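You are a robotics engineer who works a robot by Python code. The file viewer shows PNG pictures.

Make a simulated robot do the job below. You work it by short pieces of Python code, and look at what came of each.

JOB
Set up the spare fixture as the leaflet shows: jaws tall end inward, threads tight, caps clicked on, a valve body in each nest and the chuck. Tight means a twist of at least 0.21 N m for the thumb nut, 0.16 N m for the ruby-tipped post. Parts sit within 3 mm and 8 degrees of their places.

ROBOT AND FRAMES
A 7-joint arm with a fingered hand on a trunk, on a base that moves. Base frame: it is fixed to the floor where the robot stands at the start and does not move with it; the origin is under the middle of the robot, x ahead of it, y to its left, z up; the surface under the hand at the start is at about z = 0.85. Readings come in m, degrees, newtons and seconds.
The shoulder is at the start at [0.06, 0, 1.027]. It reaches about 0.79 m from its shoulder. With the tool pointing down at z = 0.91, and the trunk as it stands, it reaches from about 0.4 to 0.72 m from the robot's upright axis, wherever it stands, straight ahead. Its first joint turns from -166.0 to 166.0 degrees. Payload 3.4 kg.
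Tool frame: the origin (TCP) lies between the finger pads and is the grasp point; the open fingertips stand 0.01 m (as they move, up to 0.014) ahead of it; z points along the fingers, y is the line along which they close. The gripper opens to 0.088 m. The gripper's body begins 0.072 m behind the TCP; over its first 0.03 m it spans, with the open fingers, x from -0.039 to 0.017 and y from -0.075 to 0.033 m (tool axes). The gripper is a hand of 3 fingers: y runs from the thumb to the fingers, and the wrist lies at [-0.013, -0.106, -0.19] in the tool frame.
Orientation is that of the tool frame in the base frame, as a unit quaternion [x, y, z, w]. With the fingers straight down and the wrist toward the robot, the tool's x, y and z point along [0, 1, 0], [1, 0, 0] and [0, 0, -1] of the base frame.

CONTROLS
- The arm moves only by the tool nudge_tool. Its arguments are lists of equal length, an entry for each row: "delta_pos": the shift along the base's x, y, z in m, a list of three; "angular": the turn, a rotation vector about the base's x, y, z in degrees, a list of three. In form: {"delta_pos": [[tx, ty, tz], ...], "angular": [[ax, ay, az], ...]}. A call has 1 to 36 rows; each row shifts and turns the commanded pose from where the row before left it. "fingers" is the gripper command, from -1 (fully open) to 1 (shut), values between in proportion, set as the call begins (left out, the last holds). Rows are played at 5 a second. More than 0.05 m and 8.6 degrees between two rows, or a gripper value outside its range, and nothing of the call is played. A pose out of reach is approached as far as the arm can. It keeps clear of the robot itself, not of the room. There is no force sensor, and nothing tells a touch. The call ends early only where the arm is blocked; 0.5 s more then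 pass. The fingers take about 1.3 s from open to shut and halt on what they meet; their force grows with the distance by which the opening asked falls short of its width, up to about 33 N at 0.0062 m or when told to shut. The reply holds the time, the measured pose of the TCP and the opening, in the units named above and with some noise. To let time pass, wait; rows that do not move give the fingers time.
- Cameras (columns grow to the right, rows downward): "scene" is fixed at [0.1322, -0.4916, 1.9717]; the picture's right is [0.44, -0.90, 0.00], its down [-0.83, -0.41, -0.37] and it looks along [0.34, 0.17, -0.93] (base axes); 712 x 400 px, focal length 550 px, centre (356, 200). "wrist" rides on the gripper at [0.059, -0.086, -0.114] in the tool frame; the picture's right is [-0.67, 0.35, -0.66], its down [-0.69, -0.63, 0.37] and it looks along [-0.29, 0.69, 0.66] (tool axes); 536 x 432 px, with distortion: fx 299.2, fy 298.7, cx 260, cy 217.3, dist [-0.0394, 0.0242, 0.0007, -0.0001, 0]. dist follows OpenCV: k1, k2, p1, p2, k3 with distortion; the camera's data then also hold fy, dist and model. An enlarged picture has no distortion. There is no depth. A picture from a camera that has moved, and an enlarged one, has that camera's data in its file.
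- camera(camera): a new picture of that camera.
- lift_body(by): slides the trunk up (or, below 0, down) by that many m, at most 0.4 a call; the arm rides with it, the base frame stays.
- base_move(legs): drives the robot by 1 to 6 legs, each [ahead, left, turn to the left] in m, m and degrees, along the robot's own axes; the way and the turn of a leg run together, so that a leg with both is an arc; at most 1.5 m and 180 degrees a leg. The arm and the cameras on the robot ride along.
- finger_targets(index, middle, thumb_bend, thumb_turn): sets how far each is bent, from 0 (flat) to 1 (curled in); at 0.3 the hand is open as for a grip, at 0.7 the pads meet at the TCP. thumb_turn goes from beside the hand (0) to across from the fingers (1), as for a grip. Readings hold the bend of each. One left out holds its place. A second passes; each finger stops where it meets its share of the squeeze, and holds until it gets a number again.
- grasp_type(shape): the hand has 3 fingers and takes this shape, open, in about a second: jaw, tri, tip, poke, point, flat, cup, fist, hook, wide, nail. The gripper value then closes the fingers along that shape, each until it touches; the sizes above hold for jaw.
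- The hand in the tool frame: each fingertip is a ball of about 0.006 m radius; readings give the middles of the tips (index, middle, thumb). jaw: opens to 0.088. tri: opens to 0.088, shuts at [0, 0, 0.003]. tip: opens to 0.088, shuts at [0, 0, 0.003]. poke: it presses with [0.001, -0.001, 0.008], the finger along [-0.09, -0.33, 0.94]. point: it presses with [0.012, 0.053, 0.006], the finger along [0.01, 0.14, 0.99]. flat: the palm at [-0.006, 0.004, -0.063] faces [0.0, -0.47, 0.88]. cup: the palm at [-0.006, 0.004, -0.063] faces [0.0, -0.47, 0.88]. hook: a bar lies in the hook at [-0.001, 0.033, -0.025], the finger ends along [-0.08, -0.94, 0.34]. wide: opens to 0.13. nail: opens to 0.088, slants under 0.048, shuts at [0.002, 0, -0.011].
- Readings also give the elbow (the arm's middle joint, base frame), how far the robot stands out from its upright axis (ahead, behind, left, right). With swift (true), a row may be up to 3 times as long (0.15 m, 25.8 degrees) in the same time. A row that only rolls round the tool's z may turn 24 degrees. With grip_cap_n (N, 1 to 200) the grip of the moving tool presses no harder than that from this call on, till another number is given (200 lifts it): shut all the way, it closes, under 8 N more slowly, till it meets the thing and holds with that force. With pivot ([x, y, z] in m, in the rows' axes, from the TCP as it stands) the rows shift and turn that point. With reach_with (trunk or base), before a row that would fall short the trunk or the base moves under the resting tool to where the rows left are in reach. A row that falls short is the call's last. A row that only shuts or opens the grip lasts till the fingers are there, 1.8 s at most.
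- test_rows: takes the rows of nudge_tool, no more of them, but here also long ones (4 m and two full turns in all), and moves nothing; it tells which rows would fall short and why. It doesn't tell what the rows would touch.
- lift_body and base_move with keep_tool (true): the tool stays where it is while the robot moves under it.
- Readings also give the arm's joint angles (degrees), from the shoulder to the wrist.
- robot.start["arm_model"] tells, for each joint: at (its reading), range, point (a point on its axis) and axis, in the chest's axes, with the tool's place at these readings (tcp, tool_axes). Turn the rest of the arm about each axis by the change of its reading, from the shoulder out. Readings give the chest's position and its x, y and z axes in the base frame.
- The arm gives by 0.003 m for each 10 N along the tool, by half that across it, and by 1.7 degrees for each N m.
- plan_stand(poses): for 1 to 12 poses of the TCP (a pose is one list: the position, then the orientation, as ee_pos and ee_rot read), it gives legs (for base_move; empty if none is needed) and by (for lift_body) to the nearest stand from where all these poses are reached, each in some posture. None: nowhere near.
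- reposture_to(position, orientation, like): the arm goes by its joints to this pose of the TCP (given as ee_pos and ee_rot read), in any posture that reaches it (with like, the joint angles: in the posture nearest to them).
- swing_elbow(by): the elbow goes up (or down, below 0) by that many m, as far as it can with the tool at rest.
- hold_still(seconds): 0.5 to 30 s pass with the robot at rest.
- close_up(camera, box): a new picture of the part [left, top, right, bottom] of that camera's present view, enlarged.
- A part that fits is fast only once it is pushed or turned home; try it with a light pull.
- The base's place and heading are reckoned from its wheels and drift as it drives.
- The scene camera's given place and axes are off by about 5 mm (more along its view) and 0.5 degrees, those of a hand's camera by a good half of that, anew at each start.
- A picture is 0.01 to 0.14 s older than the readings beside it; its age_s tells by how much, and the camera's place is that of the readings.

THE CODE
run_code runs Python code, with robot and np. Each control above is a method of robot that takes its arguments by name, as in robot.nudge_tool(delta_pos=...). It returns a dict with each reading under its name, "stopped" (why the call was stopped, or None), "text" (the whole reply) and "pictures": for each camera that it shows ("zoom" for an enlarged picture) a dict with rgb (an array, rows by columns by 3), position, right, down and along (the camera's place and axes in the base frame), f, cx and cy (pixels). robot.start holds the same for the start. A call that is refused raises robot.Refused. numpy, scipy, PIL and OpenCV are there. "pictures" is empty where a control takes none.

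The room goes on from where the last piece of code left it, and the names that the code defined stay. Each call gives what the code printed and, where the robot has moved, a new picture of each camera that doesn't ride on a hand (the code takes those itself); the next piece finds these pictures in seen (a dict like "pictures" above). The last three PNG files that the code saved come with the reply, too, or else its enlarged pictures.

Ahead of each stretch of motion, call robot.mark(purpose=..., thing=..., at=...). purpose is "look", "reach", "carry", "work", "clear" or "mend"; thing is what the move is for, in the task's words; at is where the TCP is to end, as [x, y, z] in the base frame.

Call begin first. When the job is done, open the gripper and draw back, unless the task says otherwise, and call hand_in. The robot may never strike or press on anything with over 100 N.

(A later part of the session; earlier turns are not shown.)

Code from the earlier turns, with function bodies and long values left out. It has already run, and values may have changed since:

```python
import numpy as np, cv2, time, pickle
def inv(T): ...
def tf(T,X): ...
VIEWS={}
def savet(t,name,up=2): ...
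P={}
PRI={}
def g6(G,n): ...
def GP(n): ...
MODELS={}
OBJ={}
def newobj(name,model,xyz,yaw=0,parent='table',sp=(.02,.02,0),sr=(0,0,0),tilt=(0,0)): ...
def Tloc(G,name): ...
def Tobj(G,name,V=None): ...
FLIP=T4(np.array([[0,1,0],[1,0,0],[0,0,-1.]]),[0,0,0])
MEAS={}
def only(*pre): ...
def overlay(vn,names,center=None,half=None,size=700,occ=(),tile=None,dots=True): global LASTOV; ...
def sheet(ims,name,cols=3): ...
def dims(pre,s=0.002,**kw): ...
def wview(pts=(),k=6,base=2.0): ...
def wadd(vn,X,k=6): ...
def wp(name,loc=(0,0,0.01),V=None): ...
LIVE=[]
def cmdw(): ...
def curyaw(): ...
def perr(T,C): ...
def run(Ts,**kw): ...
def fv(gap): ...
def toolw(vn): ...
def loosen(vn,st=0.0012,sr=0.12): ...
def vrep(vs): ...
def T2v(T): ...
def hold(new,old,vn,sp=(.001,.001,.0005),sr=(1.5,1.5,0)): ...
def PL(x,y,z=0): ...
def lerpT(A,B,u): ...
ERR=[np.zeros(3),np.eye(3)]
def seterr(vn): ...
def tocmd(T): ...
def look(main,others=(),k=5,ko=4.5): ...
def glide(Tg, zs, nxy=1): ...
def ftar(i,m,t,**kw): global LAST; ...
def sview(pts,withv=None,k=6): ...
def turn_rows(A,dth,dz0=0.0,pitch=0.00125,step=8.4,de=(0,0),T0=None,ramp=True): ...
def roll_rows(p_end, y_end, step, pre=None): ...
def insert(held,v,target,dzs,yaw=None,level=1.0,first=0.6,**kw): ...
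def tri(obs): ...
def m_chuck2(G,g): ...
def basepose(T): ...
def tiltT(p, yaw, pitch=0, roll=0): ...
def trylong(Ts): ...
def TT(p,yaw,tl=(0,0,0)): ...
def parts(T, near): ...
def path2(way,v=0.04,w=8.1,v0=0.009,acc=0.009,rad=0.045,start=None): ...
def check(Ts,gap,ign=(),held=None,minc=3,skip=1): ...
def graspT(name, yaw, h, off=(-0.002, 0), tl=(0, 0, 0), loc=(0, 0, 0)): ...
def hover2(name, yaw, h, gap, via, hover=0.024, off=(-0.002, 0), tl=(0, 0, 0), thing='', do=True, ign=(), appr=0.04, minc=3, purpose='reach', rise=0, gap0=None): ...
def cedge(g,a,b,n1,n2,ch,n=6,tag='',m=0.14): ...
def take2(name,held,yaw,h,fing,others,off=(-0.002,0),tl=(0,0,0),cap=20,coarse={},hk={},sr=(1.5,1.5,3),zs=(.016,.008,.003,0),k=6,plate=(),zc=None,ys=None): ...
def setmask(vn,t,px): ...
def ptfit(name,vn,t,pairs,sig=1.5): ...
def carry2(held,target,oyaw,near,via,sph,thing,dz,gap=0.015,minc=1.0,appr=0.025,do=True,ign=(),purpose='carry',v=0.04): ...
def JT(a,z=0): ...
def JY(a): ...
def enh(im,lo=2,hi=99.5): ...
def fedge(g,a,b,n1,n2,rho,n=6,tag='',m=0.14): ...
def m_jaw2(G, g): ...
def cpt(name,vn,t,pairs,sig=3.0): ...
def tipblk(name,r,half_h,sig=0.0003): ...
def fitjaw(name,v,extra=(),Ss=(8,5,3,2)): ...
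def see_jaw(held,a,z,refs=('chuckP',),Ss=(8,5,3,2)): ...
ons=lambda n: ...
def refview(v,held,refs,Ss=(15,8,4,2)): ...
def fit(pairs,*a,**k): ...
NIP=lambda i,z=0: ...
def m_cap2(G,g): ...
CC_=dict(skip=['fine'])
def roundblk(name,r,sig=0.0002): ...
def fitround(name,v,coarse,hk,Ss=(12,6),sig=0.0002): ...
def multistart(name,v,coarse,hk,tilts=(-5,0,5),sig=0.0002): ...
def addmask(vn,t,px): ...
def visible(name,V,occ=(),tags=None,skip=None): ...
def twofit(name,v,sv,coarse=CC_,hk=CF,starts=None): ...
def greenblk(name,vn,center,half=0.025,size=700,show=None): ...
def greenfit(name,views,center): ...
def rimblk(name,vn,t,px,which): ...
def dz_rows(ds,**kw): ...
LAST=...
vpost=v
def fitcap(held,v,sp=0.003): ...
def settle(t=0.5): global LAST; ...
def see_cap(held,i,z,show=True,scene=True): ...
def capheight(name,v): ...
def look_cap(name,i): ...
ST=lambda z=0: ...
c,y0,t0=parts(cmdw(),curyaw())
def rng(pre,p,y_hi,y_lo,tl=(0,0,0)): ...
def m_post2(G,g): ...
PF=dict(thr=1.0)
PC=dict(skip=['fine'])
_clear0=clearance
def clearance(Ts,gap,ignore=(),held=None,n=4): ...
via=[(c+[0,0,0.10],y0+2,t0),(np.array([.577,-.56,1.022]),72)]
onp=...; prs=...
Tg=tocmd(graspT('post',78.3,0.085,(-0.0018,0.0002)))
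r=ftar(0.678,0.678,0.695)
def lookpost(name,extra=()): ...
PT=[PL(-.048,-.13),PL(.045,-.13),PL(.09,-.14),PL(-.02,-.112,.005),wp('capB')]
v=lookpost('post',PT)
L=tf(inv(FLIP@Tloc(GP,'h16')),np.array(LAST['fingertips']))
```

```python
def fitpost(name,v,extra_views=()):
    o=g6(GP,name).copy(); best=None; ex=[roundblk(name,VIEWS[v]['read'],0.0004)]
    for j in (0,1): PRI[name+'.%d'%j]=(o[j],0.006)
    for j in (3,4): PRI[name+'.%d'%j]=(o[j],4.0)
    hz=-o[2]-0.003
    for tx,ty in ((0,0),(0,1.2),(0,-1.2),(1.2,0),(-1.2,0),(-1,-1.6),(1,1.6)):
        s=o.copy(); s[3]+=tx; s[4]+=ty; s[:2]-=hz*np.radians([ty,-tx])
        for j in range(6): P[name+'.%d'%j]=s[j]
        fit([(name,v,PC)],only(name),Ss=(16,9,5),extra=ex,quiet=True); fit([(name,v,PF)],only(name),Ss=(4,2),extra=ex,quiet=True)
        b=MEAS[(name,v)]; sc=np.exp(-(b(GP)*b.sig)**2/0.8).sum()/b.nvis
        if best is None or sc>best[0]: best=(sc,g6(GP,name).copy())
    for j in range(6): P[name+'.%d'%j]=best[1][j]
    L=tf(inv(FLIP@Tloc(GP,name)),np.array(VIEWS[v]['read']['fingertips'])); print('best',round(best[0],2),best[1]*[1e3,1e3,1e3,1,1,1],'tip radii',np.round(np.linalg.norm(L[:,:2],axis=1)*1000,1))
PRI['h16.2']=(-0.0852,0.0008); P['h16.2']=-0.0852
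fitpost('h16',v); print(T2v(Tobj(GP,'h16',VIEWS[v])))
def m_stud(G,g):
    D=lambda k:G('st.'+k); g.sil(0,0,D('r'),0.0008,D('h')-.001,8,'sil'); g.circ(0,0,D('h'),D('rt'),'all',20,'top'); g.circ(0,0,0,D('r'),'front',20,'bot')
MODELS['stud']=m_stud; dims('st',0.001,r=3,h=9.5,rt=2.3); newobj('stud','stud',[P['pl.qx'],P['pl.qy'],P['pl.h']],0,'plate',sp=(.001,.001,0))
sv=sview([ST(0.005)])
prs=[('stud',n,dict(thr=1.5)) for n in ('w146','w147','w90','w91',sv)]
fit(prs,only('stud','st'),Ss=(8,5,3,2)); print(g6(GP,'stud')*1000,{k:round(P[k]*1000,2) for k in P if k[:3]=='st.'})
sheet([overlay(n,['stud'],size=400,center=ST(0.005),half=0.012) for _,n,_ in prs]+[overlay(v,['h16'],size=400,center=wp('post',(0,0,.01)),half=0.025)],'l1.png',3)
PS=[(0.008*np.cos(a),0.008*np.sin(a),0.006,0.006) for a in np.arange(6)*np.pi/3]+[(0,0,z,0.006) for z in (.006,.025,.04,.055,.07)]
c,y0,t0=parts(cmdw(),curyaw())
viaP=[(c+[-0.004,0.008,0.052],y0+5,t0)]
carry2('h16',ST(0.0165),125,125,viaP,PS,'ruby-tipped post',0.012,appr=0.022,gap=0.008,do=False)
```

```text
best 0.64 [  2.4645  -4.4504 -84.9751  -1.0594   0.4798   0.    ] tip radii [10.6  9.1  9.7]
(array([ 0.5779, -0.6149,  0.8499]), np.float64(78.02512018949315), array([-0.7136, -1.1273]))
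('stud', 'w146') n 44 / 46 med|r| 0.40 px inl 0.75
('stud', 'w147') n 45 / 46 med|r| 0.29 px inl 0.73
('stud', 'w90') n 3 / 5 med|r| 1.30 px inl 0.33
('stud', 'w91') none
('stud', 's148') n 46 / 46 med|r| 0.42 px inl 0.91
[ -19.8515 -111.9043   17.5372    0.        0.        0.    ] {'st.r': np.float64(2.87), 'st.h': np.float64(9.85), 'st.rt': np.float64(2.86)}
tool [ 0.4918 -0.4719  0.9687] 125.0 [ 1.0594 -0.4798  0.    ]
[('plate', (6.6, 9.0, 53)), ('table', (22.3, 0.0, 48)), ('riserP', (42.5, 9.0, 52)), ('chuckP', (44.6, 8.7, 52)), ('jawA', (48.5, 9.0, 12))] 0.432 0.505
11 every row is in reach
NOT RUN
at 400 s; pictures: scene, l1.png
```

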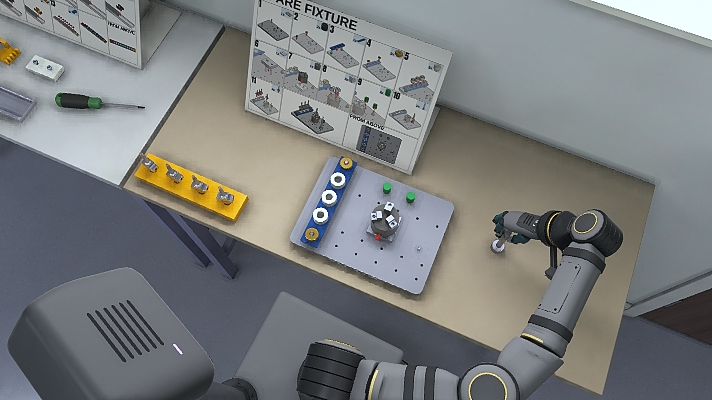

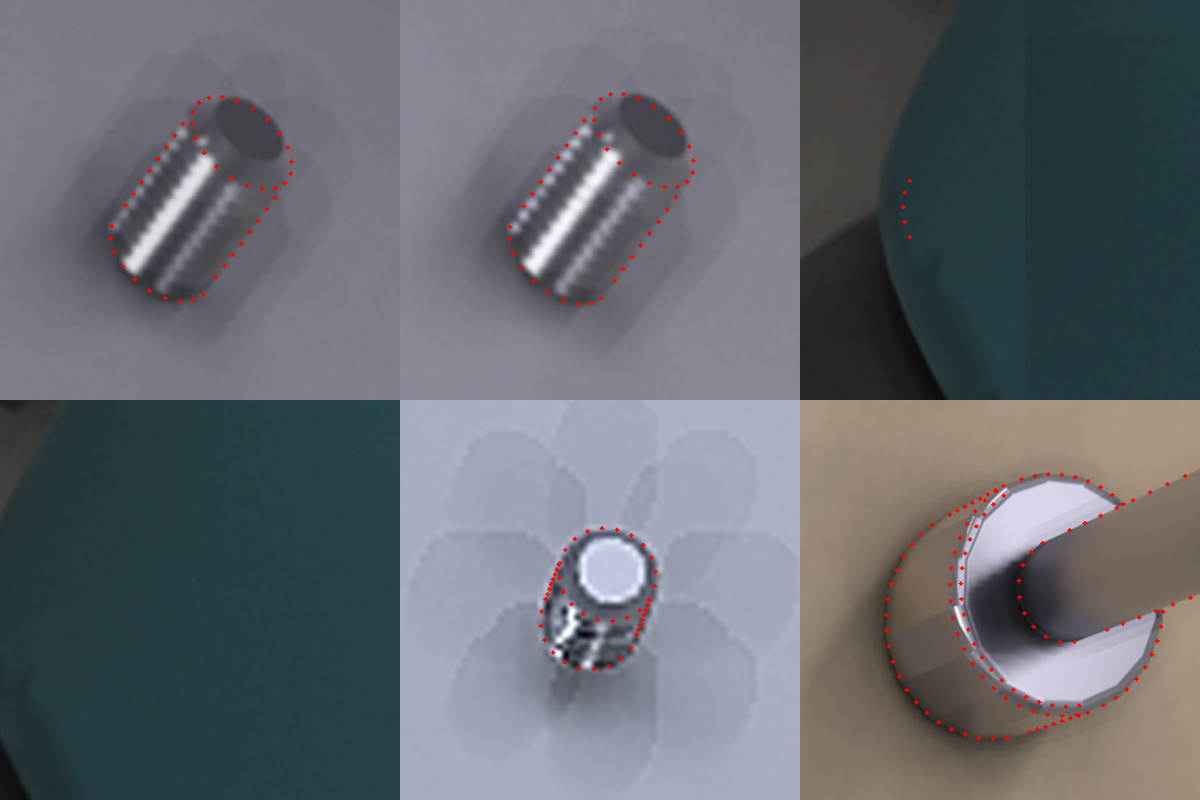

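```python
ST=lambda z=0: PL(-0.01987,-0.11195,z)
r=carry2('h16',ST(0.017),125,125,viaP,PS,'ruby-tipped post',0.012,appr=0.022,gap=0.008); settle()
PT=[PL(-.048,-.13),PL(-.048,-.085),PL(-.08,-.085),PL(-.048,-.04),PL(.045,-.085),PL(.045,-.13),wp('riserP',(-.02,-.029,.01))]
def see_post(name,z,scene=True):
    v=lookpost(name,PT); refview(v,name,['riserP']); fitpost(name,v)
    p,y,t=T2v(Tobj(GP,name,VIEWS[v])); print('held - target',(p-ST(z))*1000,'height',(p[2]-ST()[2])*1000,'tilt',t,'TCP height',(toolw(v)[2,3]-ST()[2])*1000)
    ims=[overlay(v,[name,'stud'],size=700,center=ST(z+.006),half=0.025,occ=[name])]
    if scene: sv=sview([ST(z)],withv=v); VIEWS[v]['sv']=sv; ims.append(overlay(sv,[name,'stud'],size=700,center=ST(z+.006),half=0.025,occ=[name]))
    sheet(ims,'l1.png'); return v
v=see_post('h16',0.017)
```

```text
tool [ 0.4918 -0.4718  0.9692] 125.0 [ 1.0594 -0.4798  0.    ]
[('plate', (7.1, 9.0, 53)), ('table', (22.3, 0.0, 48)), ('riserP', (42.5, 9.0, 52)), ('chuckP', (44.5, 8.0, 52)), ('jawA', (48.7, 9.0, 12))] 0.433 0.505
11 every row is in reach
t 402.6 rows 11 pos [0.4905, -0.4727, 0.9686] yaw 125.3 err [ 2.64 -2.03  1.23 -0.19 -0.25  0.08] open 0.0017 q [-104.6, -65.2, -80.9, 96.0, -27.1, 102.1, -94.9] stop None
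[[0.0066, 0.0078, 0.0031], [-0.0077, 0.0117, 0.0032], [-0.0011, -0.0064, 0.0013]] elbow [0.2719, -0.6496, 1.1123]
settled [[0.0066, 0.0078, 0.0031], [-0.0077, 0.0117, 0.0032], [-0.0011, -0.0064, 0.0013]] [0.69, 0.66, 0.68, 1.0] [ 2.64 -2.13  1.23 -0.19 -0.25  0.08]
[('plate', 'w149', 205, 0.3), ('riserP', 'w149', 28, 1.0)]
w149 V [-0.57 -1.29 -0.21  0.02 -0.02  0.05] true-cmd [ 1.77 -3.53  1.37 -0.2  -0.15  0.08] cam-cmd [ 0.57 -2.8   1.18 -0.19 -0.13  0.13] read-cmd [ 2.64 -2.13  1.23 -0.19 -0.25  0.08]
best 0.45 [  1.1982  -4.335  -85.4456  -0.7565   1.4623   0.    ] tip radii [10.8  9.5 10. ]
held - target [ 1.4194 -2.2353 -1.1146] height 15.885445942738663 tilt [-1.1812 -0.4688] TCP height 101.39082769944774
at 403 s; pictures: scene, l1.png
```

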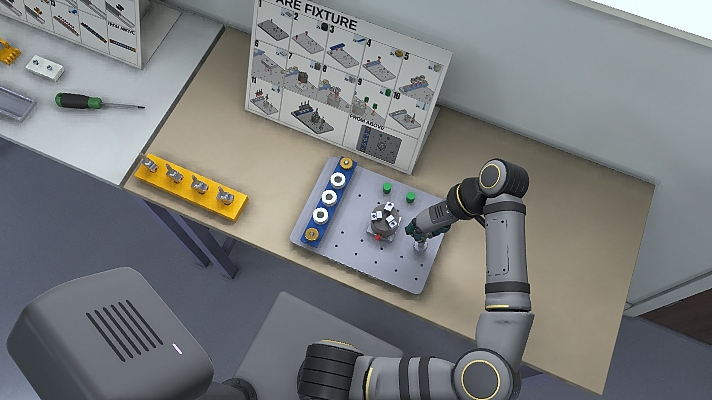

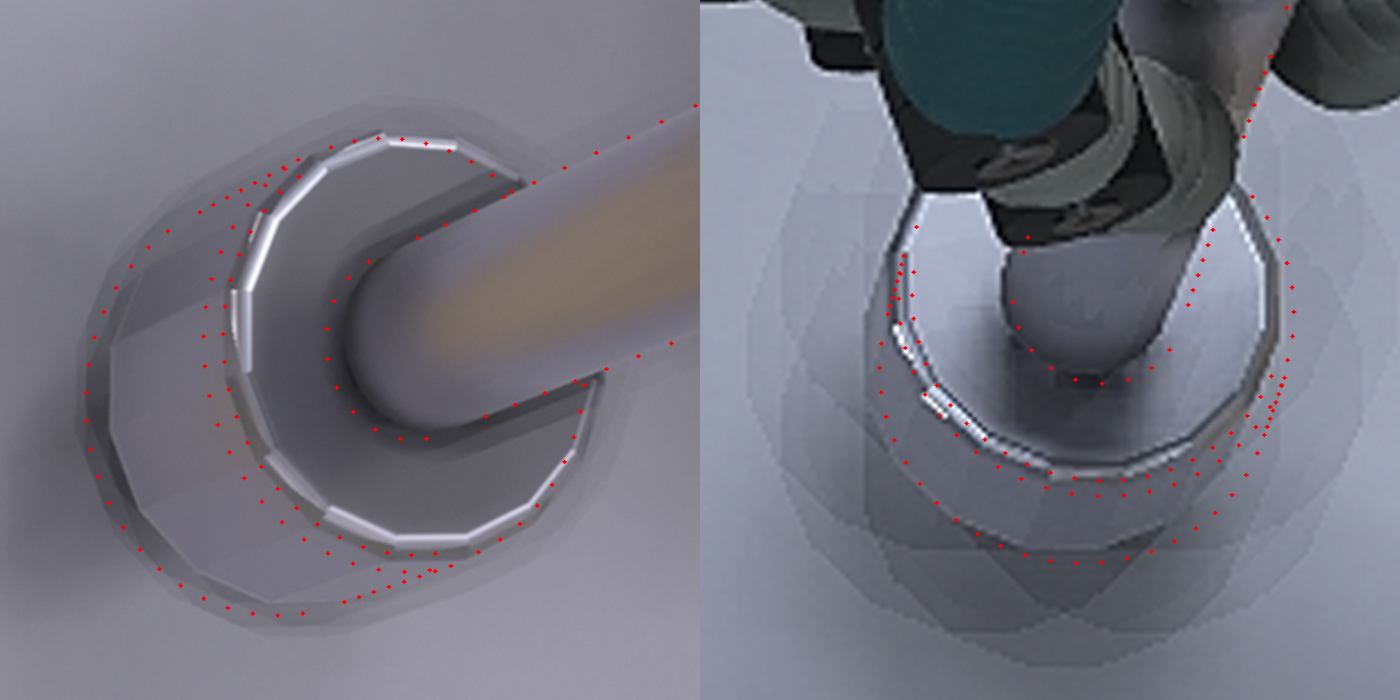

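```python
sv=VIEWS[v]['sv']
def ovt(vn,center,half=0.025,size=700): overlay(vn,['h16'],size=size,center=center,half=half,dots=False); return dict(LASTOV)
ta_,tb_=ovt(v,ST(0.023)),ovt(sv,ST(0.023))
addmask(sv,tb_,[(170,190),(280,195),(300,252),(500,236),(540,190),(580,100),(700,120),(700,-900),(100,-900),(100,60)])
b1=ptfit('h16',v,ta_,[((0,0,P['p2.h']),(421,343))]); b2=ptfit('h16',sv,tb_,[((0,0,P['p2.h']),(388,290))])
ex=[roundblk('h16',VIEWS[v]['read'],0.0004)]
for S in (6,4): fit([('h16',v,dict(tags=['shaft']))],only('h16'),Ss=(S,),extra=[b1,b2]+ex,quiet=True)
print(g6(GP,'h16')*[1e3,1e3,1e3,1,1,1])
PF2=dict(thr=1.0,skip=['bot','sil'])
fit([('h16',v,PF2),('h16',sv,dict(thr=1.5,skip=['bot','sil','ruby','neck']))],only('h16'),Ss=(5,3,2),extra=ex); print(g6(GP,'h16')*[1e3,1e3,1e3,1,1,1])
p,y,t=T2v(Tobj(GP,'h16',VIEWS[v])); print('held - target',(p-ST(0.017))*1000,'tilt',t)
sheet([overlay(n,['h16'],size=700,center=ST(0.023),half=0.025) for n in (v,sv)],'l1.png')
```

```text
[  2.0459  -4.9235 -85.2893  -1.1803   0.8631   0.    ]
('h16', 'w149') n 87 / 104 med|r| 0.51 px inl 0.75
('h16', 's150') n 66 / 66 med|r| 0.41 px inl 0.95
[  2.3083  -5.2291 -85.3419  -1.4553   0.6127   0.    ]
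held - target [ 1.5149 -0.8123 -1.0229] tilt [-0.0844 -0.5523]
at 403 s; pictures: l1.png
```

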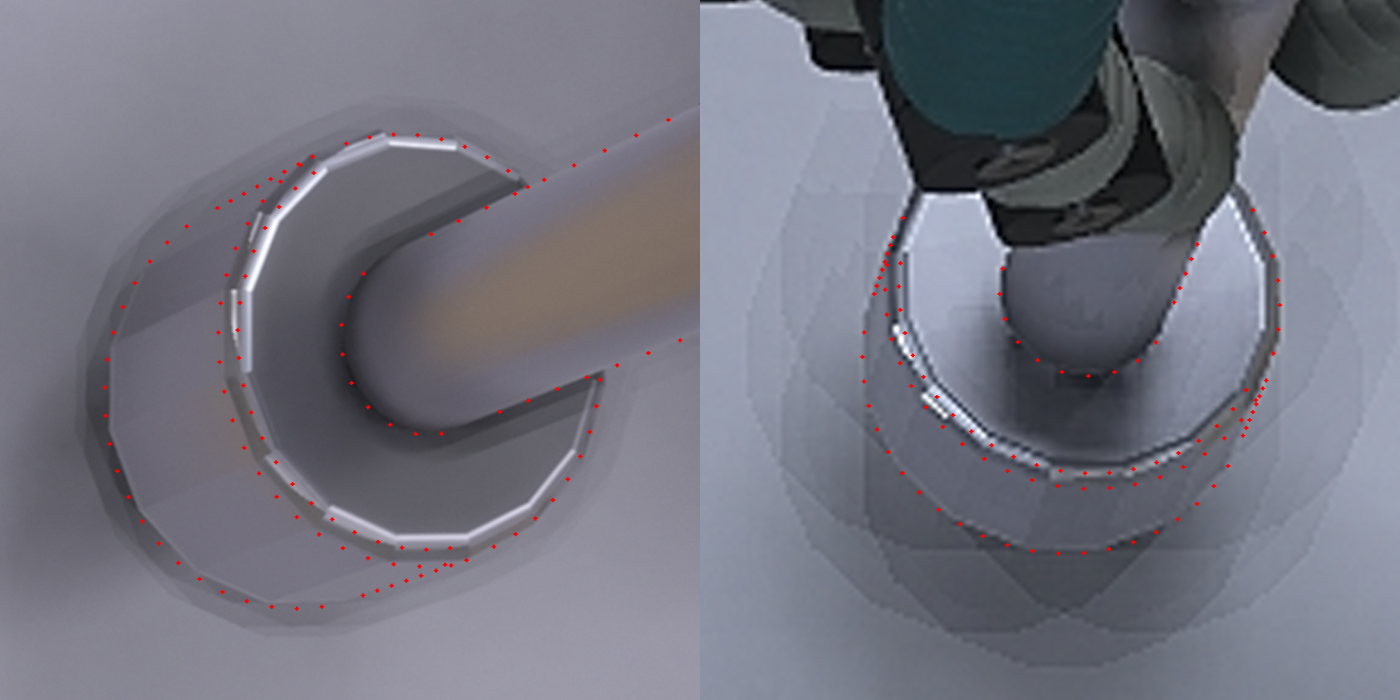

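```python
dims('p2',0.0003,r=13.7,h=18); dims('p2',0.0001,c=0.8,b=0.7)
prs=[('h16',v,dict(thr=1.0)),('h16',sv,dict(thr=1.5,skip=['ruby','neck']))]
fit(prs,only('h16','p2'),Ss=(4,3,2,2),extra=ex); print({k:round(P[k]*1000,2) for k in P if k[:3]=='p2.'},g6(GP,'h16')*[1e3,1e3,1e3,1,1,1])
p,y,t=T2v(Tobj(GP,'h16',VIEWS[v])); print('held - target',(p-ST(0.017))*1000,'tilt',t)
sheet([overlay(n,['h16'],size=700,center=ST(0.023),half=0.025) for n in (v,sv)],'l2.png')
def fitpost(name,v,sv=None,starts=((0,0),(0,0.7),(0,-0.7),(0.7,0),(-0.7,0)),dzs=(0,)):
    o=g6(GP,name).copy(); best=None; ex=[roundblk(name,VIEWS[v]['read'],0.0004)]
    for j in (0,1): PRI[name+'.%d'%j]=(o[j],0.004)
    PRI[name+'.2']=(o[2],0.002)
    for j in (3,4): PRI[name+'.%d'%j]=(o[j],3.0)
    hz=-o[2]-0.003
    for dz in dzs:
      for tx,ty in starts:
        s=o.copy(); s[3]+=tx; s[4]+=ty; s[:2]-=hz*np.radians([ty,-tx]); s[2]+=dz
        for j in range(6): P[name+'.%d'%j]=s[j]
        fit([(name,v,dict(thr=2,skip=['bot','sil','fine2']))],only(name),Ss=(8,5),extra=ex,quiet=True); fit([(name,v,PF)],only(name),Ss=(3,2),extra=ex,quiet=True)
        b=MEAS[(name,v)]; sc=np.exp(-(b(GP)*b.sig)**2/0.8).sum()/b.nvis
        if best is None or sc>best[0]: best=(sc,g6(GP,name).copy())
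    for j in range(6): P[name+'.%d'%j]=best[1][j]
    L=tf(inv(FLIP@Tloc(GP,name)),np.array(VIEWS[v]['read']['fingertips'])); print('best',round(best[0],2),best[1]*[1e3,1e3,1e3,1,1,1],'tip radii',np.round(np.linalg.norm(L[:,:2],axis=1)*1000,1))
insert('h16',v,ST(),[.0148,.013,.0112,.0095,.008,.007,.007],first=0.8)
v=see_post('h16',0.007)
```

```text
('h16', 'w149') n 138 / 141 med|r| 0.52 px inl 0.78
('h16', 's150') n 106 / 106 med|r| 0.27 px inl 0.92
{'p2.r': np.float64(13.84), 'p2.h': np.float64(18.08), 'p2.sr': np.float64(5.99), 'p2.nr': np.float64(1.5), 'p2.H': np.float64(127.5), 'p2.br': np.float64(3.4), 'p2.c': np.float64(0.97), 'p2.b': np.float64(0.69), 'p2.sh': 104.0} [  2.4357  -5.1934 -85.2874  -1.4292   0.4784   0.    ]
held - target [ 1.4135 -0.7282 -0.9672] tilt [ 0.0104 -0.4538]
t 404.6 rows 7 pos [0.4884, -0.4732, 0.9587] yaw 125.8 err [ 1.27 -3.28  0.35 -0.35 -0.16  0.59] open 0.0017 q [-104.7, -65.8, -81.9, 96.9, -27.9, 101.6, -95.4] stop None
[[0.0066, 0.0078, 0.0031], [-0.0077, 0.0117, 0.0032], [-0.0011, -0.0064, 0.0013]]
[('plate', 'w151', 190, 0.26), ('riserP', 'w151', 16, 0.88)]
w151 V [ 0.67 -0.17  0.28  0.05  0.01 -0.08] true-cmd [ 1.19 -4.1   0.8  -0.36 -0.19  0.56] cam-cmd [ 1.66 -3.57  1.07 -0.32 -0.17  0.48] read-cmd [ 1.27 -3.28  0.35 -0.35 -0.16  0.59]
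best 0.53 [  1.9331  -5.2363 -86.0984  -1.2812   1.141    0.    ] tip radii [10.8  9.2 10.3]
held - target [-0.246  -1.1976 -1.3932] height 5.606842154477265 tilt [-0.7865 -0.3078] TCP height 91.79996535658785
at 405 s; pictures: scene, l2.png, l1.png
```

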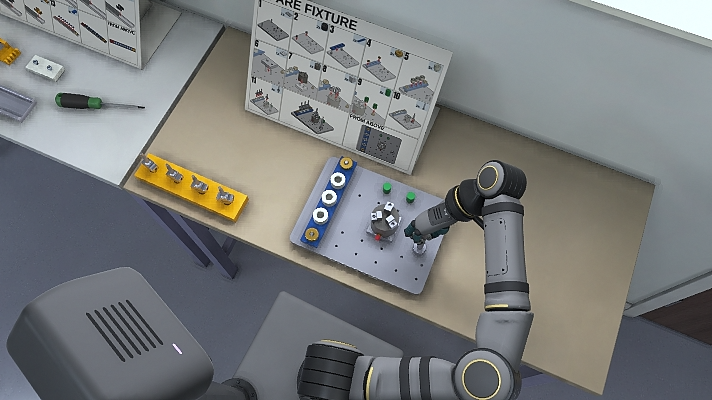

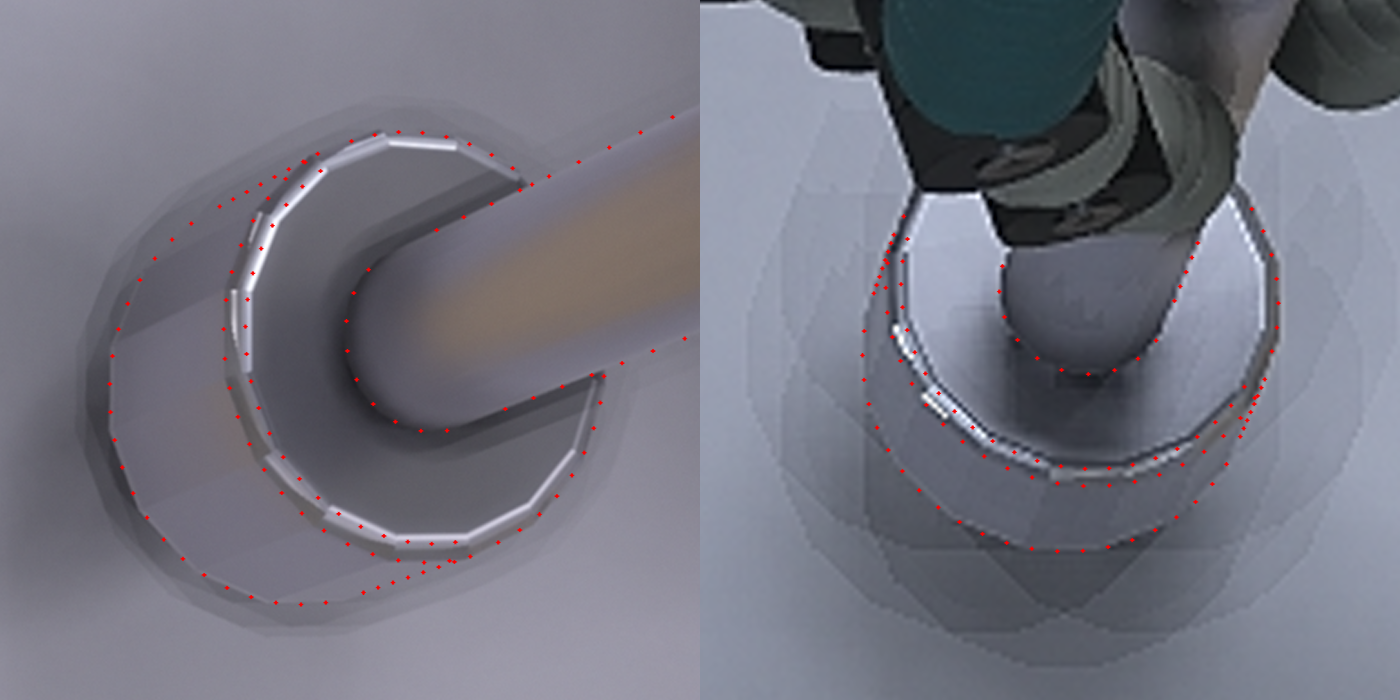

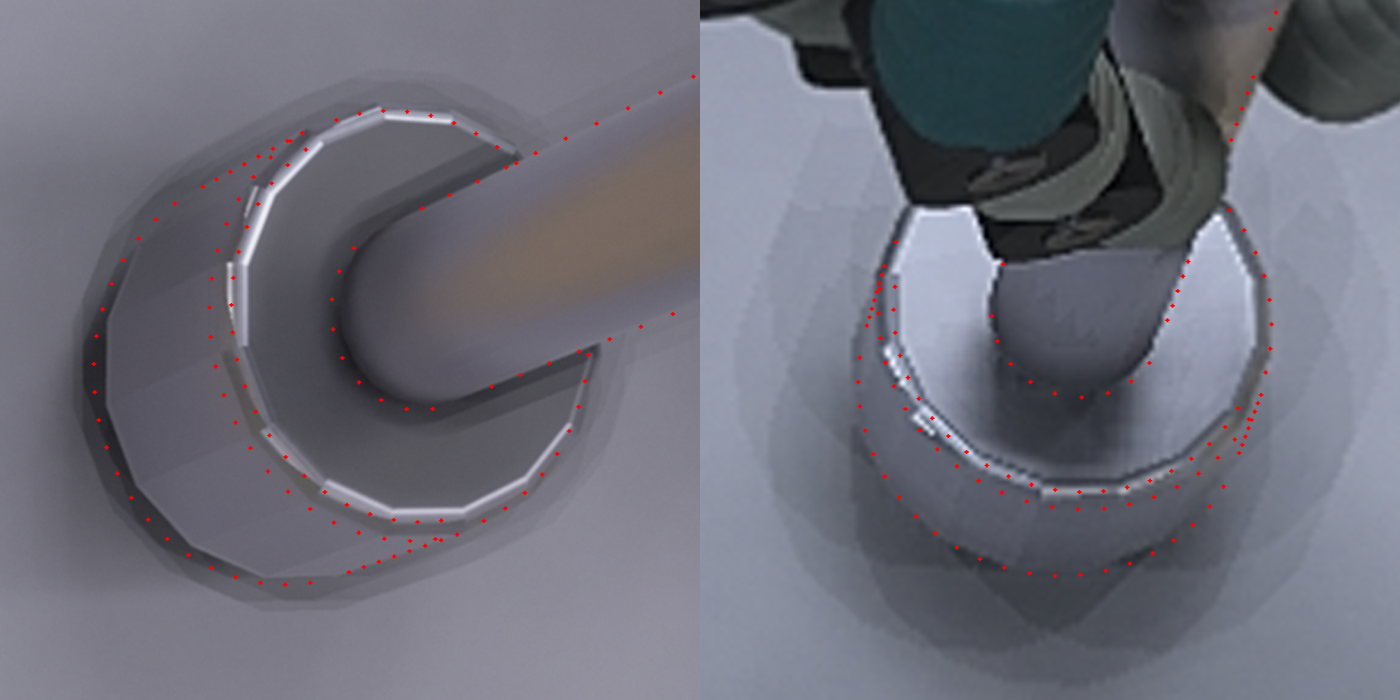

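```python
for j,x in enumerate([0.0024357,-0.0051934,-0.0852874,-1.4292,0.4784]): P['h16.%d'%j]=x
p,y,t=T2v(Tobj(GP,'h16',VIEWS[v])); print((p-ST())*1000,t)
insert('h16',v,ST(),[.005,.0036,.0026,.0026,.0026],first=0.5)
newobj('postP','post2',[-0.01987,-0.11195,P['pl.h']+0.004],0,'plate',sp=(.0002,.0002,.004),sr=(0.7,0.7,0))
def postheight(v,z0,show=True,span=(-1.5,-0.75,0,0.75,1.5),scene=True):
    best=None
    for dz in span:
        for j,x in enumerate([-0.01987,-0.11195,P['pl.h']+z0+dz/1000,0,0]): P['postP.%d'%j]=x
        PRI['postP.2']=(P['postP.2'],0.003)
        fit([('postP',v,PF)],only('postP'),Ss=(4,3,2),quiet=True); b=MEAS[('postP',v)]; sc=np.exp(-(b(GP)*b.sig)**2/0.8).sum()/b.nvis
        if best is None or sc>best[0]: best=(sc,g6(GP,'postP').copy())
    for j in range(6): P['postP.%d'%j]=best[1][j]
    h=best[1][2]-P['pl.h']; L=tf(inv(toolw(v)),wp('postP',(0,0,toolw(v)[2,3]-wp('postP',(0,0,0))[2]-0.003)))
    print('post height %.2f'%(h*1000),'score %.2f'%best[0],best[1]*[1e3,1e3,1e3,1,1,1],'TCP height %.2f'%((toolw(v)[2,3]-ST()[2])*1000),'axis in tool',np.round(L*1000,2))
    if show:
        ims=[overlay(v,['postP'],size=600,center=ST(z0+.008),half=0.025)]
        if scene: sv=sview([ST(z0)]); ims.append(overlay(sv,['postP'],size=600,center=ST(z0+.008),half=0.025))
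        sheet(ims,'l1.png')
    return h
def look_post(z0,**kw):
    v=wview([],k=5); loosen(v,.0008,.07)
    for z,k in ((.008,6),(.045,5),(.08,5)): wadd(v,ST(z0+z),k)
    for X in PT+[PL(-.08,-.13),PL(-.08,-.04),PL(.045,-.04)]: wadd(v,X,4.5)
    refview(v,'postP',['chuckP','capB']); h=postheight(v,z0,**kw); return v,h
v,hp=look_post(0.004)
```

```text
[-0.5533 -0.8051  6.4215] [-0.1615 -0.0427]
t 405.6 rows 5 pos [0.4886, -0.4718, 0.9569] yaw 125.3 err [ 0.86 -2.45  2.38 -0.11  0.04  0.08] open 0.0016 q [-104.9, -66.2, -82.4, 96.9, -27.8, 101.1, -95.2] stop None
[[0.0066, 0.0078, 0.0031], [-0.0076, 0.0116, 0.0015], [-0.0011, -0.0064, 0.0013]]
[('plate', 'w153', 199, 0.28), ('capB', 'w153', 115, 0.25)]
w153 V [-0.69 -0.83  0.75  0.06 -0.04 -0.05] true-cmd [ 1.39 -3.95  1.8  -0.09 -0.05  0.08] cam-cmd [ 0.38 -3.66  2.57 -0.07  0.02  0.03] read-cmd [ 0.86 -2.45  2.38 -0.11  0.04  0.08]
post height 4.19 score 0.57 [ -19.913  -112.0049   21.7299   -0.1181    0.0328    0.    ] TCP height 88.96 axis in tool [-2.92  3.22  2.97]
at 406 s; pictures: scene, l1.png
```

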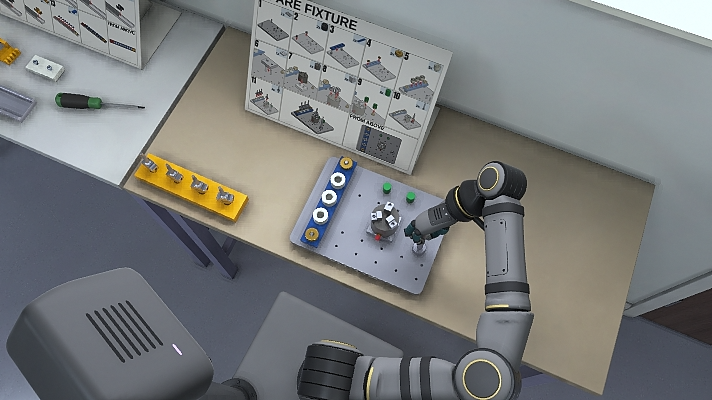

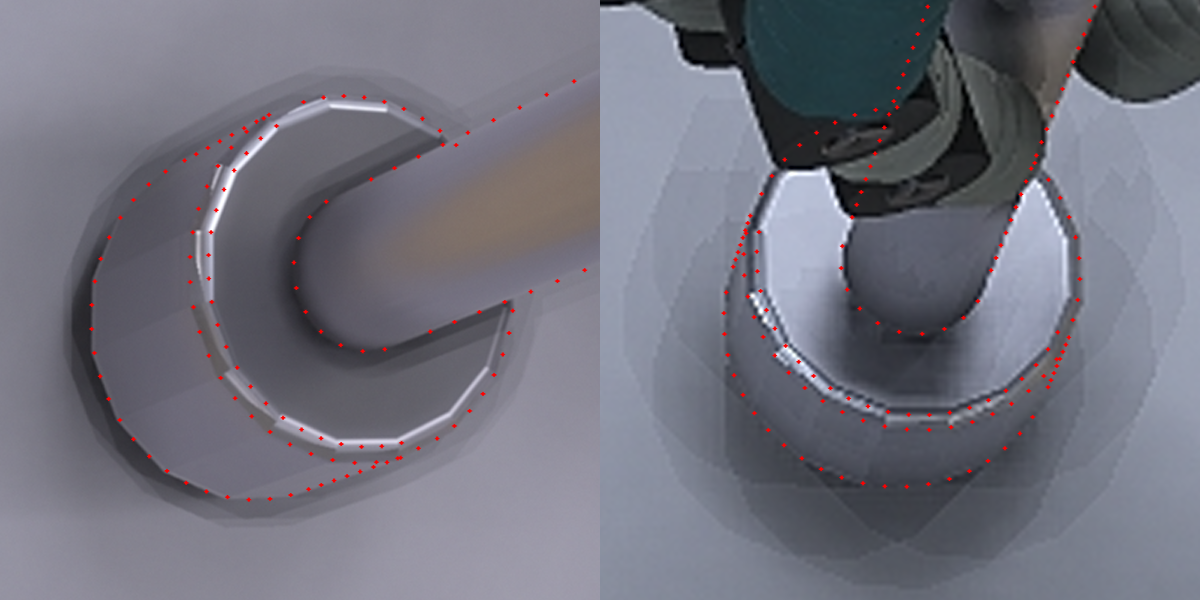

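```python
print(ERR[0],curyaw())
Ts=turn_rows(ST(),-262,dz0=0.0,pitch=0.0010,step=8.3,de=(0.0004,0.0003)); print(len(Ts))
ok=check(Ts,0.008,ign=(),minc=3)
if ok:
    robot.mark(purpose='work',thing='ruby-tipped post',at=list(map(float,Ts[-1][:3,3]+ERR[0])))
    r=run(Ts); print(r['fingertips'],r['elbow']); settle()
    v,hp=look_post(0.0035)
```

```text
[ 0.0014 -0.0039  0.0018] 124.99317781617547
33
[('jawA', (36.8, 25.0, 26)), ('chuckP', (43.3, 24.7, 26)), ('jawB', (54.5, 26.3, 29)), ('jawC', (59.3, 25.0, 30)), ('plate', (69.1, 21.0, 12))] 0.245 0.424
33 every row is in reach
t 412.8 rows 33 pos [0.4927, -0.4666, 0.9551] yaw -136.7 err [ 0.69 -1.28  1.31 -0.28 -0.22  0.13] open 0.0061 q [12.6, 13.2, 22.5, 102.9, -25.6, 97.4, 152.4] stop None
[[0.003, 0.0131, 0.0038], [-0.0107, 0.0059, 0.0032], [-0.0004, -0.0074, 0.0025]] [0.2668, -0.4392, 1.2435]
settled [[0.0053, 0.0089, 0.003], [-0.0075, 0.0132, 0.0043], [0.0002, -0.009, 0.0025]] [0.68, 0.63, 0.67, 1.0] [ 1.19 -3.08  1.11 -0.28 -0.22  0.13]
[('plate', 'w155', 114, 0.29), ('chuckP', 'w155', 21, 0.25)]
w155 V [-0.39  0.21 -0.25 -0.01  0.16  0.05] true-cmd [ 1.11 -3.1   1.77 -0.36 -0.4   0.08] cam-cmd [ 1.54 -3.24  1.53 -0.24 -0.29  0.14] read-cmd [ 1.19 -3.08  1.11 -0.28 -0.22  0.13]
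post height 4.10 score 0.61 [ -19.785  -112.0679   21.634    -0.2284    0.0079    0.    ] TCP height 88.21 axis in tool [-2.11  2.79  2.97]
at 413 s; pictures: scene, l1.png
```

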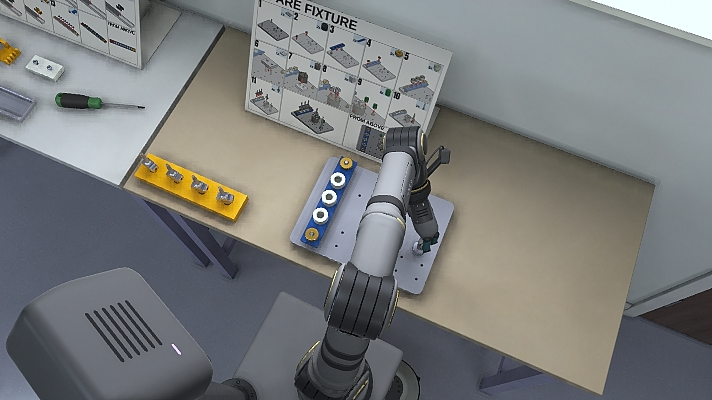

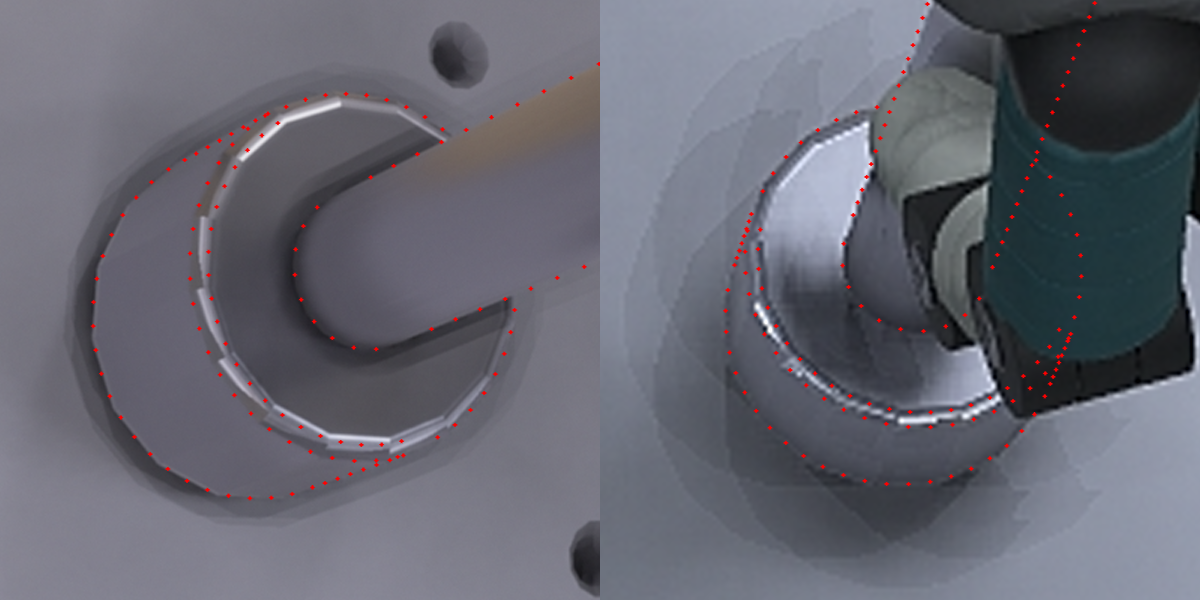

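```python
EP=np.array([0.0013,-0.0035,0.0013])
def pback(h,y_end,step=20,gap=0.032):
    A=ST(h+0.0855)-EP; Ts=[cmdw()]+roll_rows(A,y_end,step,pre=A); txt=trylong(Ts[1:]).split('\n')[0]; print(txt)
    if not txt.startswith('every'): raise RuntimeError('not run')
    return run(Ts,fingers=fv(gap))
def pstroke(h,y_end,step=15,cap=12,drop=0.0016):
    A=ST(h+0.0855)-EP; Ts=[cmdw()]+roll_rows(A-[0,0,drop+0.0002],y_end,step,pre=A-[0,0,drop]); txt=trylong(Ts[1:]).split('\n')[0]; print(txt)
    if not txt.startswith('every'): raise RuntimeError('not run')
    r=run(Ts,fingers=1,grip_cap_n=cap); print(r['fingertips'],r['bend']); return r
r=pback(0.0036,122); settle()
v,hp=look_post(0.0037)
```

```text
every row is in reach
t 417.5 rows 16 pos [0.4903, -0.4678, 0.9563] yaw 122.5 err [ 2.01 -2.19  1.14 -0.06  0.16  0.32] open 0.031 q [-102.0, -58.5, -86.1, 98.9, -21.8, 95.3, -99.4] stop None
settled [[0.0045, 0.0222, 0.0031], [-0.0085, 0.0215, 0.0031], [0.0002, -0.0226, 0.0031]] [0.55, 0.55, 0.57, 1.0] [ 2.01 -1.99  1.34 -0.14  0.02  0.21]
[('plate', 'w157', 199, 0.24), ('chuckP', 'w157', 1, 0.66), ('capB', 'w157', 116, 0.24)]
w157 V [-0.19 -1.57 -0.45  0.05 -0.08 -0.06] true-cmd [ 1.57 -3.36  1.   -0.08 -0.05  0.23] cam-cmd [ 0.57 -2.13  0.55 -0.08  0.04  0.17] read-cmd [ 2.01 -1.99  1.34 -0.14  0.02  0.21]
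post height 3.97 score 0.68 [ -19.9428 -112.0993   21.5102    0.0292   -0.0275    0.    ] TCP height 88.80 axis in tool [ 0.49 -0.08  3.  ]
at 418 s; pictures: scene, l1.png
```

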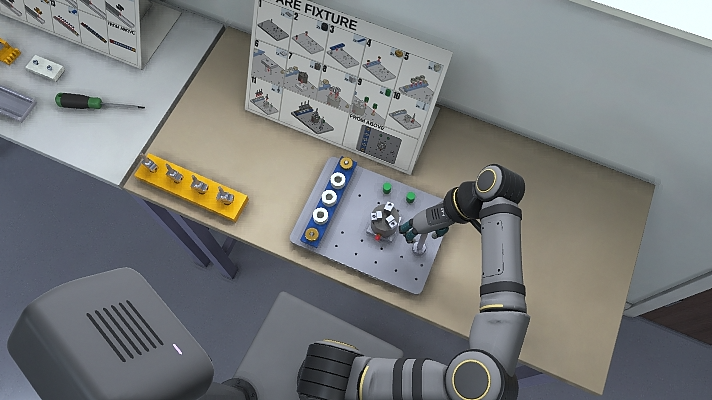

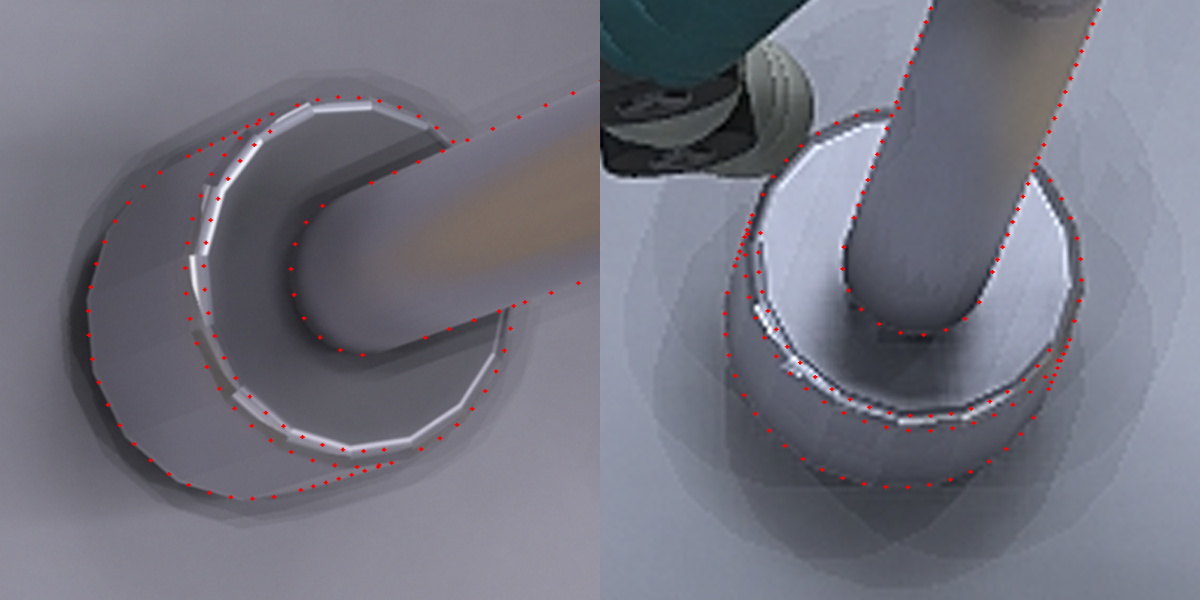

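```python
r=pstroke(0.0036,-138); r=pback(0.003,122); settle()
v,hp=look_post(0.0033)
```

```text
every row is in reach
t 423.4 rows 20 pos [0.4905, -0.4671, 0.9559] yaw -137.4 err [ 2.21 -1.49  2.54 -0.33 -0.07  0.37] open 0.0005 q [17.1, 13.1, 26.4, 103.0, -24.8, 97.8, 151.9] stop None
[[0.0054, 0.0096, 0.0038], [-0.0087, 0.005, 0.0032], [-0.0004, -0.0083, 0.0031]] [0.66, 0.7, 0.69, 1.0]
every row is in reach
t 428.4 rows 16 pos [0.4897, -0.4685, 0.9553] yaw 122.5 err [ 1.41 -2.89  0.74  0.01 -0.06  0.32] open 0.0318 q [-101.8, -55.6, -88.0, 98.9, -19.5, 94.5, -101.6] stop None
settled [[0.0051, 0.0215, 0.0034], [-0.01, 0.0214, 0.0032], [-0.0002, -0.0228, 0.002]] [0.55, 0.56, 0.55, 1.0] [ 1.01 -2.89  0.64  0.01 -0.06  0.07]
[('plate', 'w159', 199, 0.26), ('chuckP', 'w159', 3, 0.6), ('capB', 'w159', 116, 0.21)]
w159 V [ 1.22  0.15  0.34  0.06 -0.02  0.01] true-cmd [ 1.55 -3.71  1.36 -0.04 -0.04  0.08] cam-cmd [ 2.67 -3.18  1.7   0.    0.01  0.09] read-cmd [ 1.01 -2.89  0.64  0.01 -0.06  0.07]
post height 3.32 score 0.66 [ -19.9664 -112.1142   20.8598    0.1633    0.0133    0.    ] TCP height 88.56 axis in tool [0.36 0.01 3.  ]
at 429 s; pictures: scene, l1.png
```

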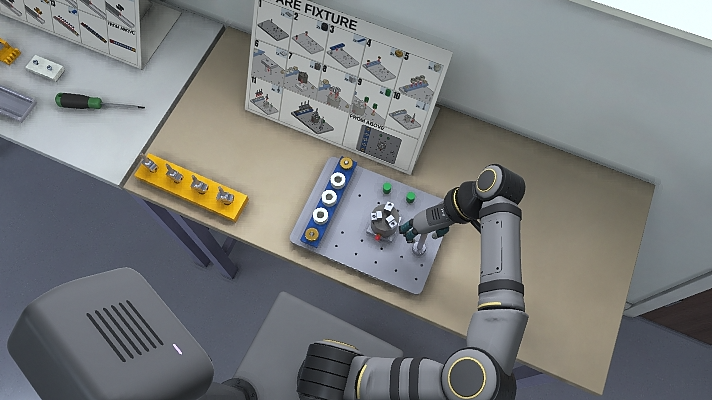

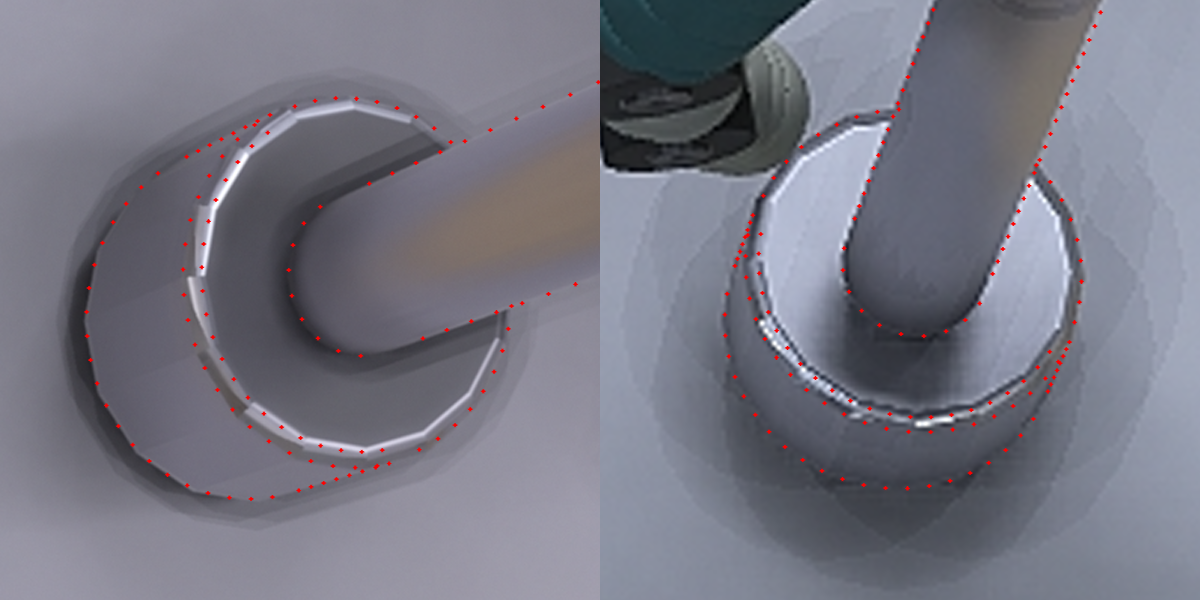

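```python
for k in range(3):
    h0=hp
    r=pstroke(hp-0.0003,-138,drop=0.0012); r=pback(hp-0.001,122)
    v,hp=look_post(hp-0.0007,span=(-0.6,0,0.6))
    if h0-hp<0.0003: print('little progress'); break
```

```text
every row is in reach
t 435.0 rows 20 pos [0.4903, -0.4674, 0.9552] yaw -137.3 err [ 2.01 -1.79  2.02 -0.01 -0.21  0.52] open 0.003 q [22.3, 13.6, 32.2, 103.2, -25.7, 98.0, 152.6] stop None
[[0.0067, 0.0078, 0.0035], [-0.0094, 0.0041, 0.0031], [0.0013, -0.0099, 0.0025]] [0.68, 0.7, 0.68, 1.0]
every row is in reach
t 440.1 rows 16 pos [0.4895, -0.4699, 0.9539] yaw 122.5 err [ 1.21 -4.29  0.02  0.08  0.08  0.32] open 0.0305 q [-101.7, -52.8, -90.2, 98.8, -17.2, 93.9, -104.3] stop None
[('plate', 'w161', 195, 0.25), ('chuckP', 'w161', 2, 0.44), ('capB', 'w161', 116, 0.25)]
w161 V [-0.48  0.48 -0.89 -0.01 -0.07 -0.06] true-cmd [ 1.52 -4.77  1.    0.12  0.01  0.42] cam-cmd [ 1.38 -5.42  0.1   0.07  0.07  0.36] read-cmd [ 1.21 -4.29  0.02  0.08  0.08  0.32]
post height 2.59 score 0.60 [ -19.9423 -112.0434   20.1321   -0.0988    0.0277    0.    ] TCP height 87.52 axis in tool [-0.49  1.24  3.  ]
every row is in reach
t 445.5 rows 20 pos [0.4893, -0.4673, 0.9535] yaw -137.2 err [ 1.01 -1.69  1.05 -0.06 -0.31  0.62] open 0.0005 q [27.5, 14.4, 38.3, 103.4, -26.8, 98.2, 154.0] stop None
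[[0.0056, 0.009, 0.0048], [-0.0087, 0.005, 0.0017], [0.0022, -0.0072, 0.0026]] [0.66, 0.71, 0.7, 1.0]
every row is in reach
t 450.3 rows 16 pos [0.4894, -0.4689, 0.9553] yaw 122.7 err [ 1.11 -3.29  2.15 -0.1  -0.09  0.54] open 0.0309 q [-101.7, -48.7, -93.2, 99.2, -13.9, 92.6, -107.8] stop None
[('plate', 'w163', 200, 0.24), ('chuckP', 'w163', 3, 0.44), ('capB', 'w163', 116, 0.22)]
w163 V [ 0.26 -1.25  0.11  0.08 -0.04  0.04] true-cmd [ 1.39 -4.64  1.2   0.02 -0.15  0.37] cam-cmd [ 0.96 -3.44  1.31  0.06 -0.07  0.41] read-cmd [ 1.11 -3.29  2.15 -0.1  -0.09  0.54]
post height 1.68 score 0.63 [ -19.9758 -111.9769   19.2125   -0.0866    0.0648    0.    ] TCP height 87.00 axis in tool [-0.56  1.11  3.  ]
every row is in reach
t 455.7 rows 20 pos [0.4911, -0.469, 0.9522] yaw -137.2 err [ 2.81 -3.4   0.67 -0.21 -0.37  0.62] open 0.0019 q [35.3, 16.6, 47.5, 103.5, -29.1, 99.2, 156.3] stop None
[[0.0054, 0.0052, 0.0039], [-0.0095, 0.0059, 0.0029], [-0.0064, -0.0081, 0.0007]] [0.69, 0.7, 0.67, 1.0]
every row is in reach
t 460.5 rows 16 pos [0.4893, -0.4696, 0.9526] yaw 122.8 err [ 1.01 -4.    0.37 -0.32 -0.16  0.58] open 0.0327 q [-102.0, -45.1, -95.7, 99.3, -11.2, 91.8, -110.7] stop None
[('plate', 'w165', 199, 0.27), ('chuckP', 'w165', 2, 0.38), ('capB', 'w165', 116, 0.22)]
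w165 V [-0.37 -0.77 -0.46  0.04 -0.05 -0.01] true-cmd [ 1.12 -4.49  1.15 -0.2  -0.28  0.45] cam-cmd [ 0.41 -4.04  0.69 -0.19 -0.22  0.43] read-cmd [ 1.01 -4.    0.37 -0.32 -0.16  0.58]
post height 1.70 score 0.63 [ -19.9312 -112.1697   19.2408    0.1707   -0.0153    0.    ] TCP height 86.03 axis in tool [-0.38  0.39  3.  ]
little progress
at 460 s; pictures: scene, l1.png
```

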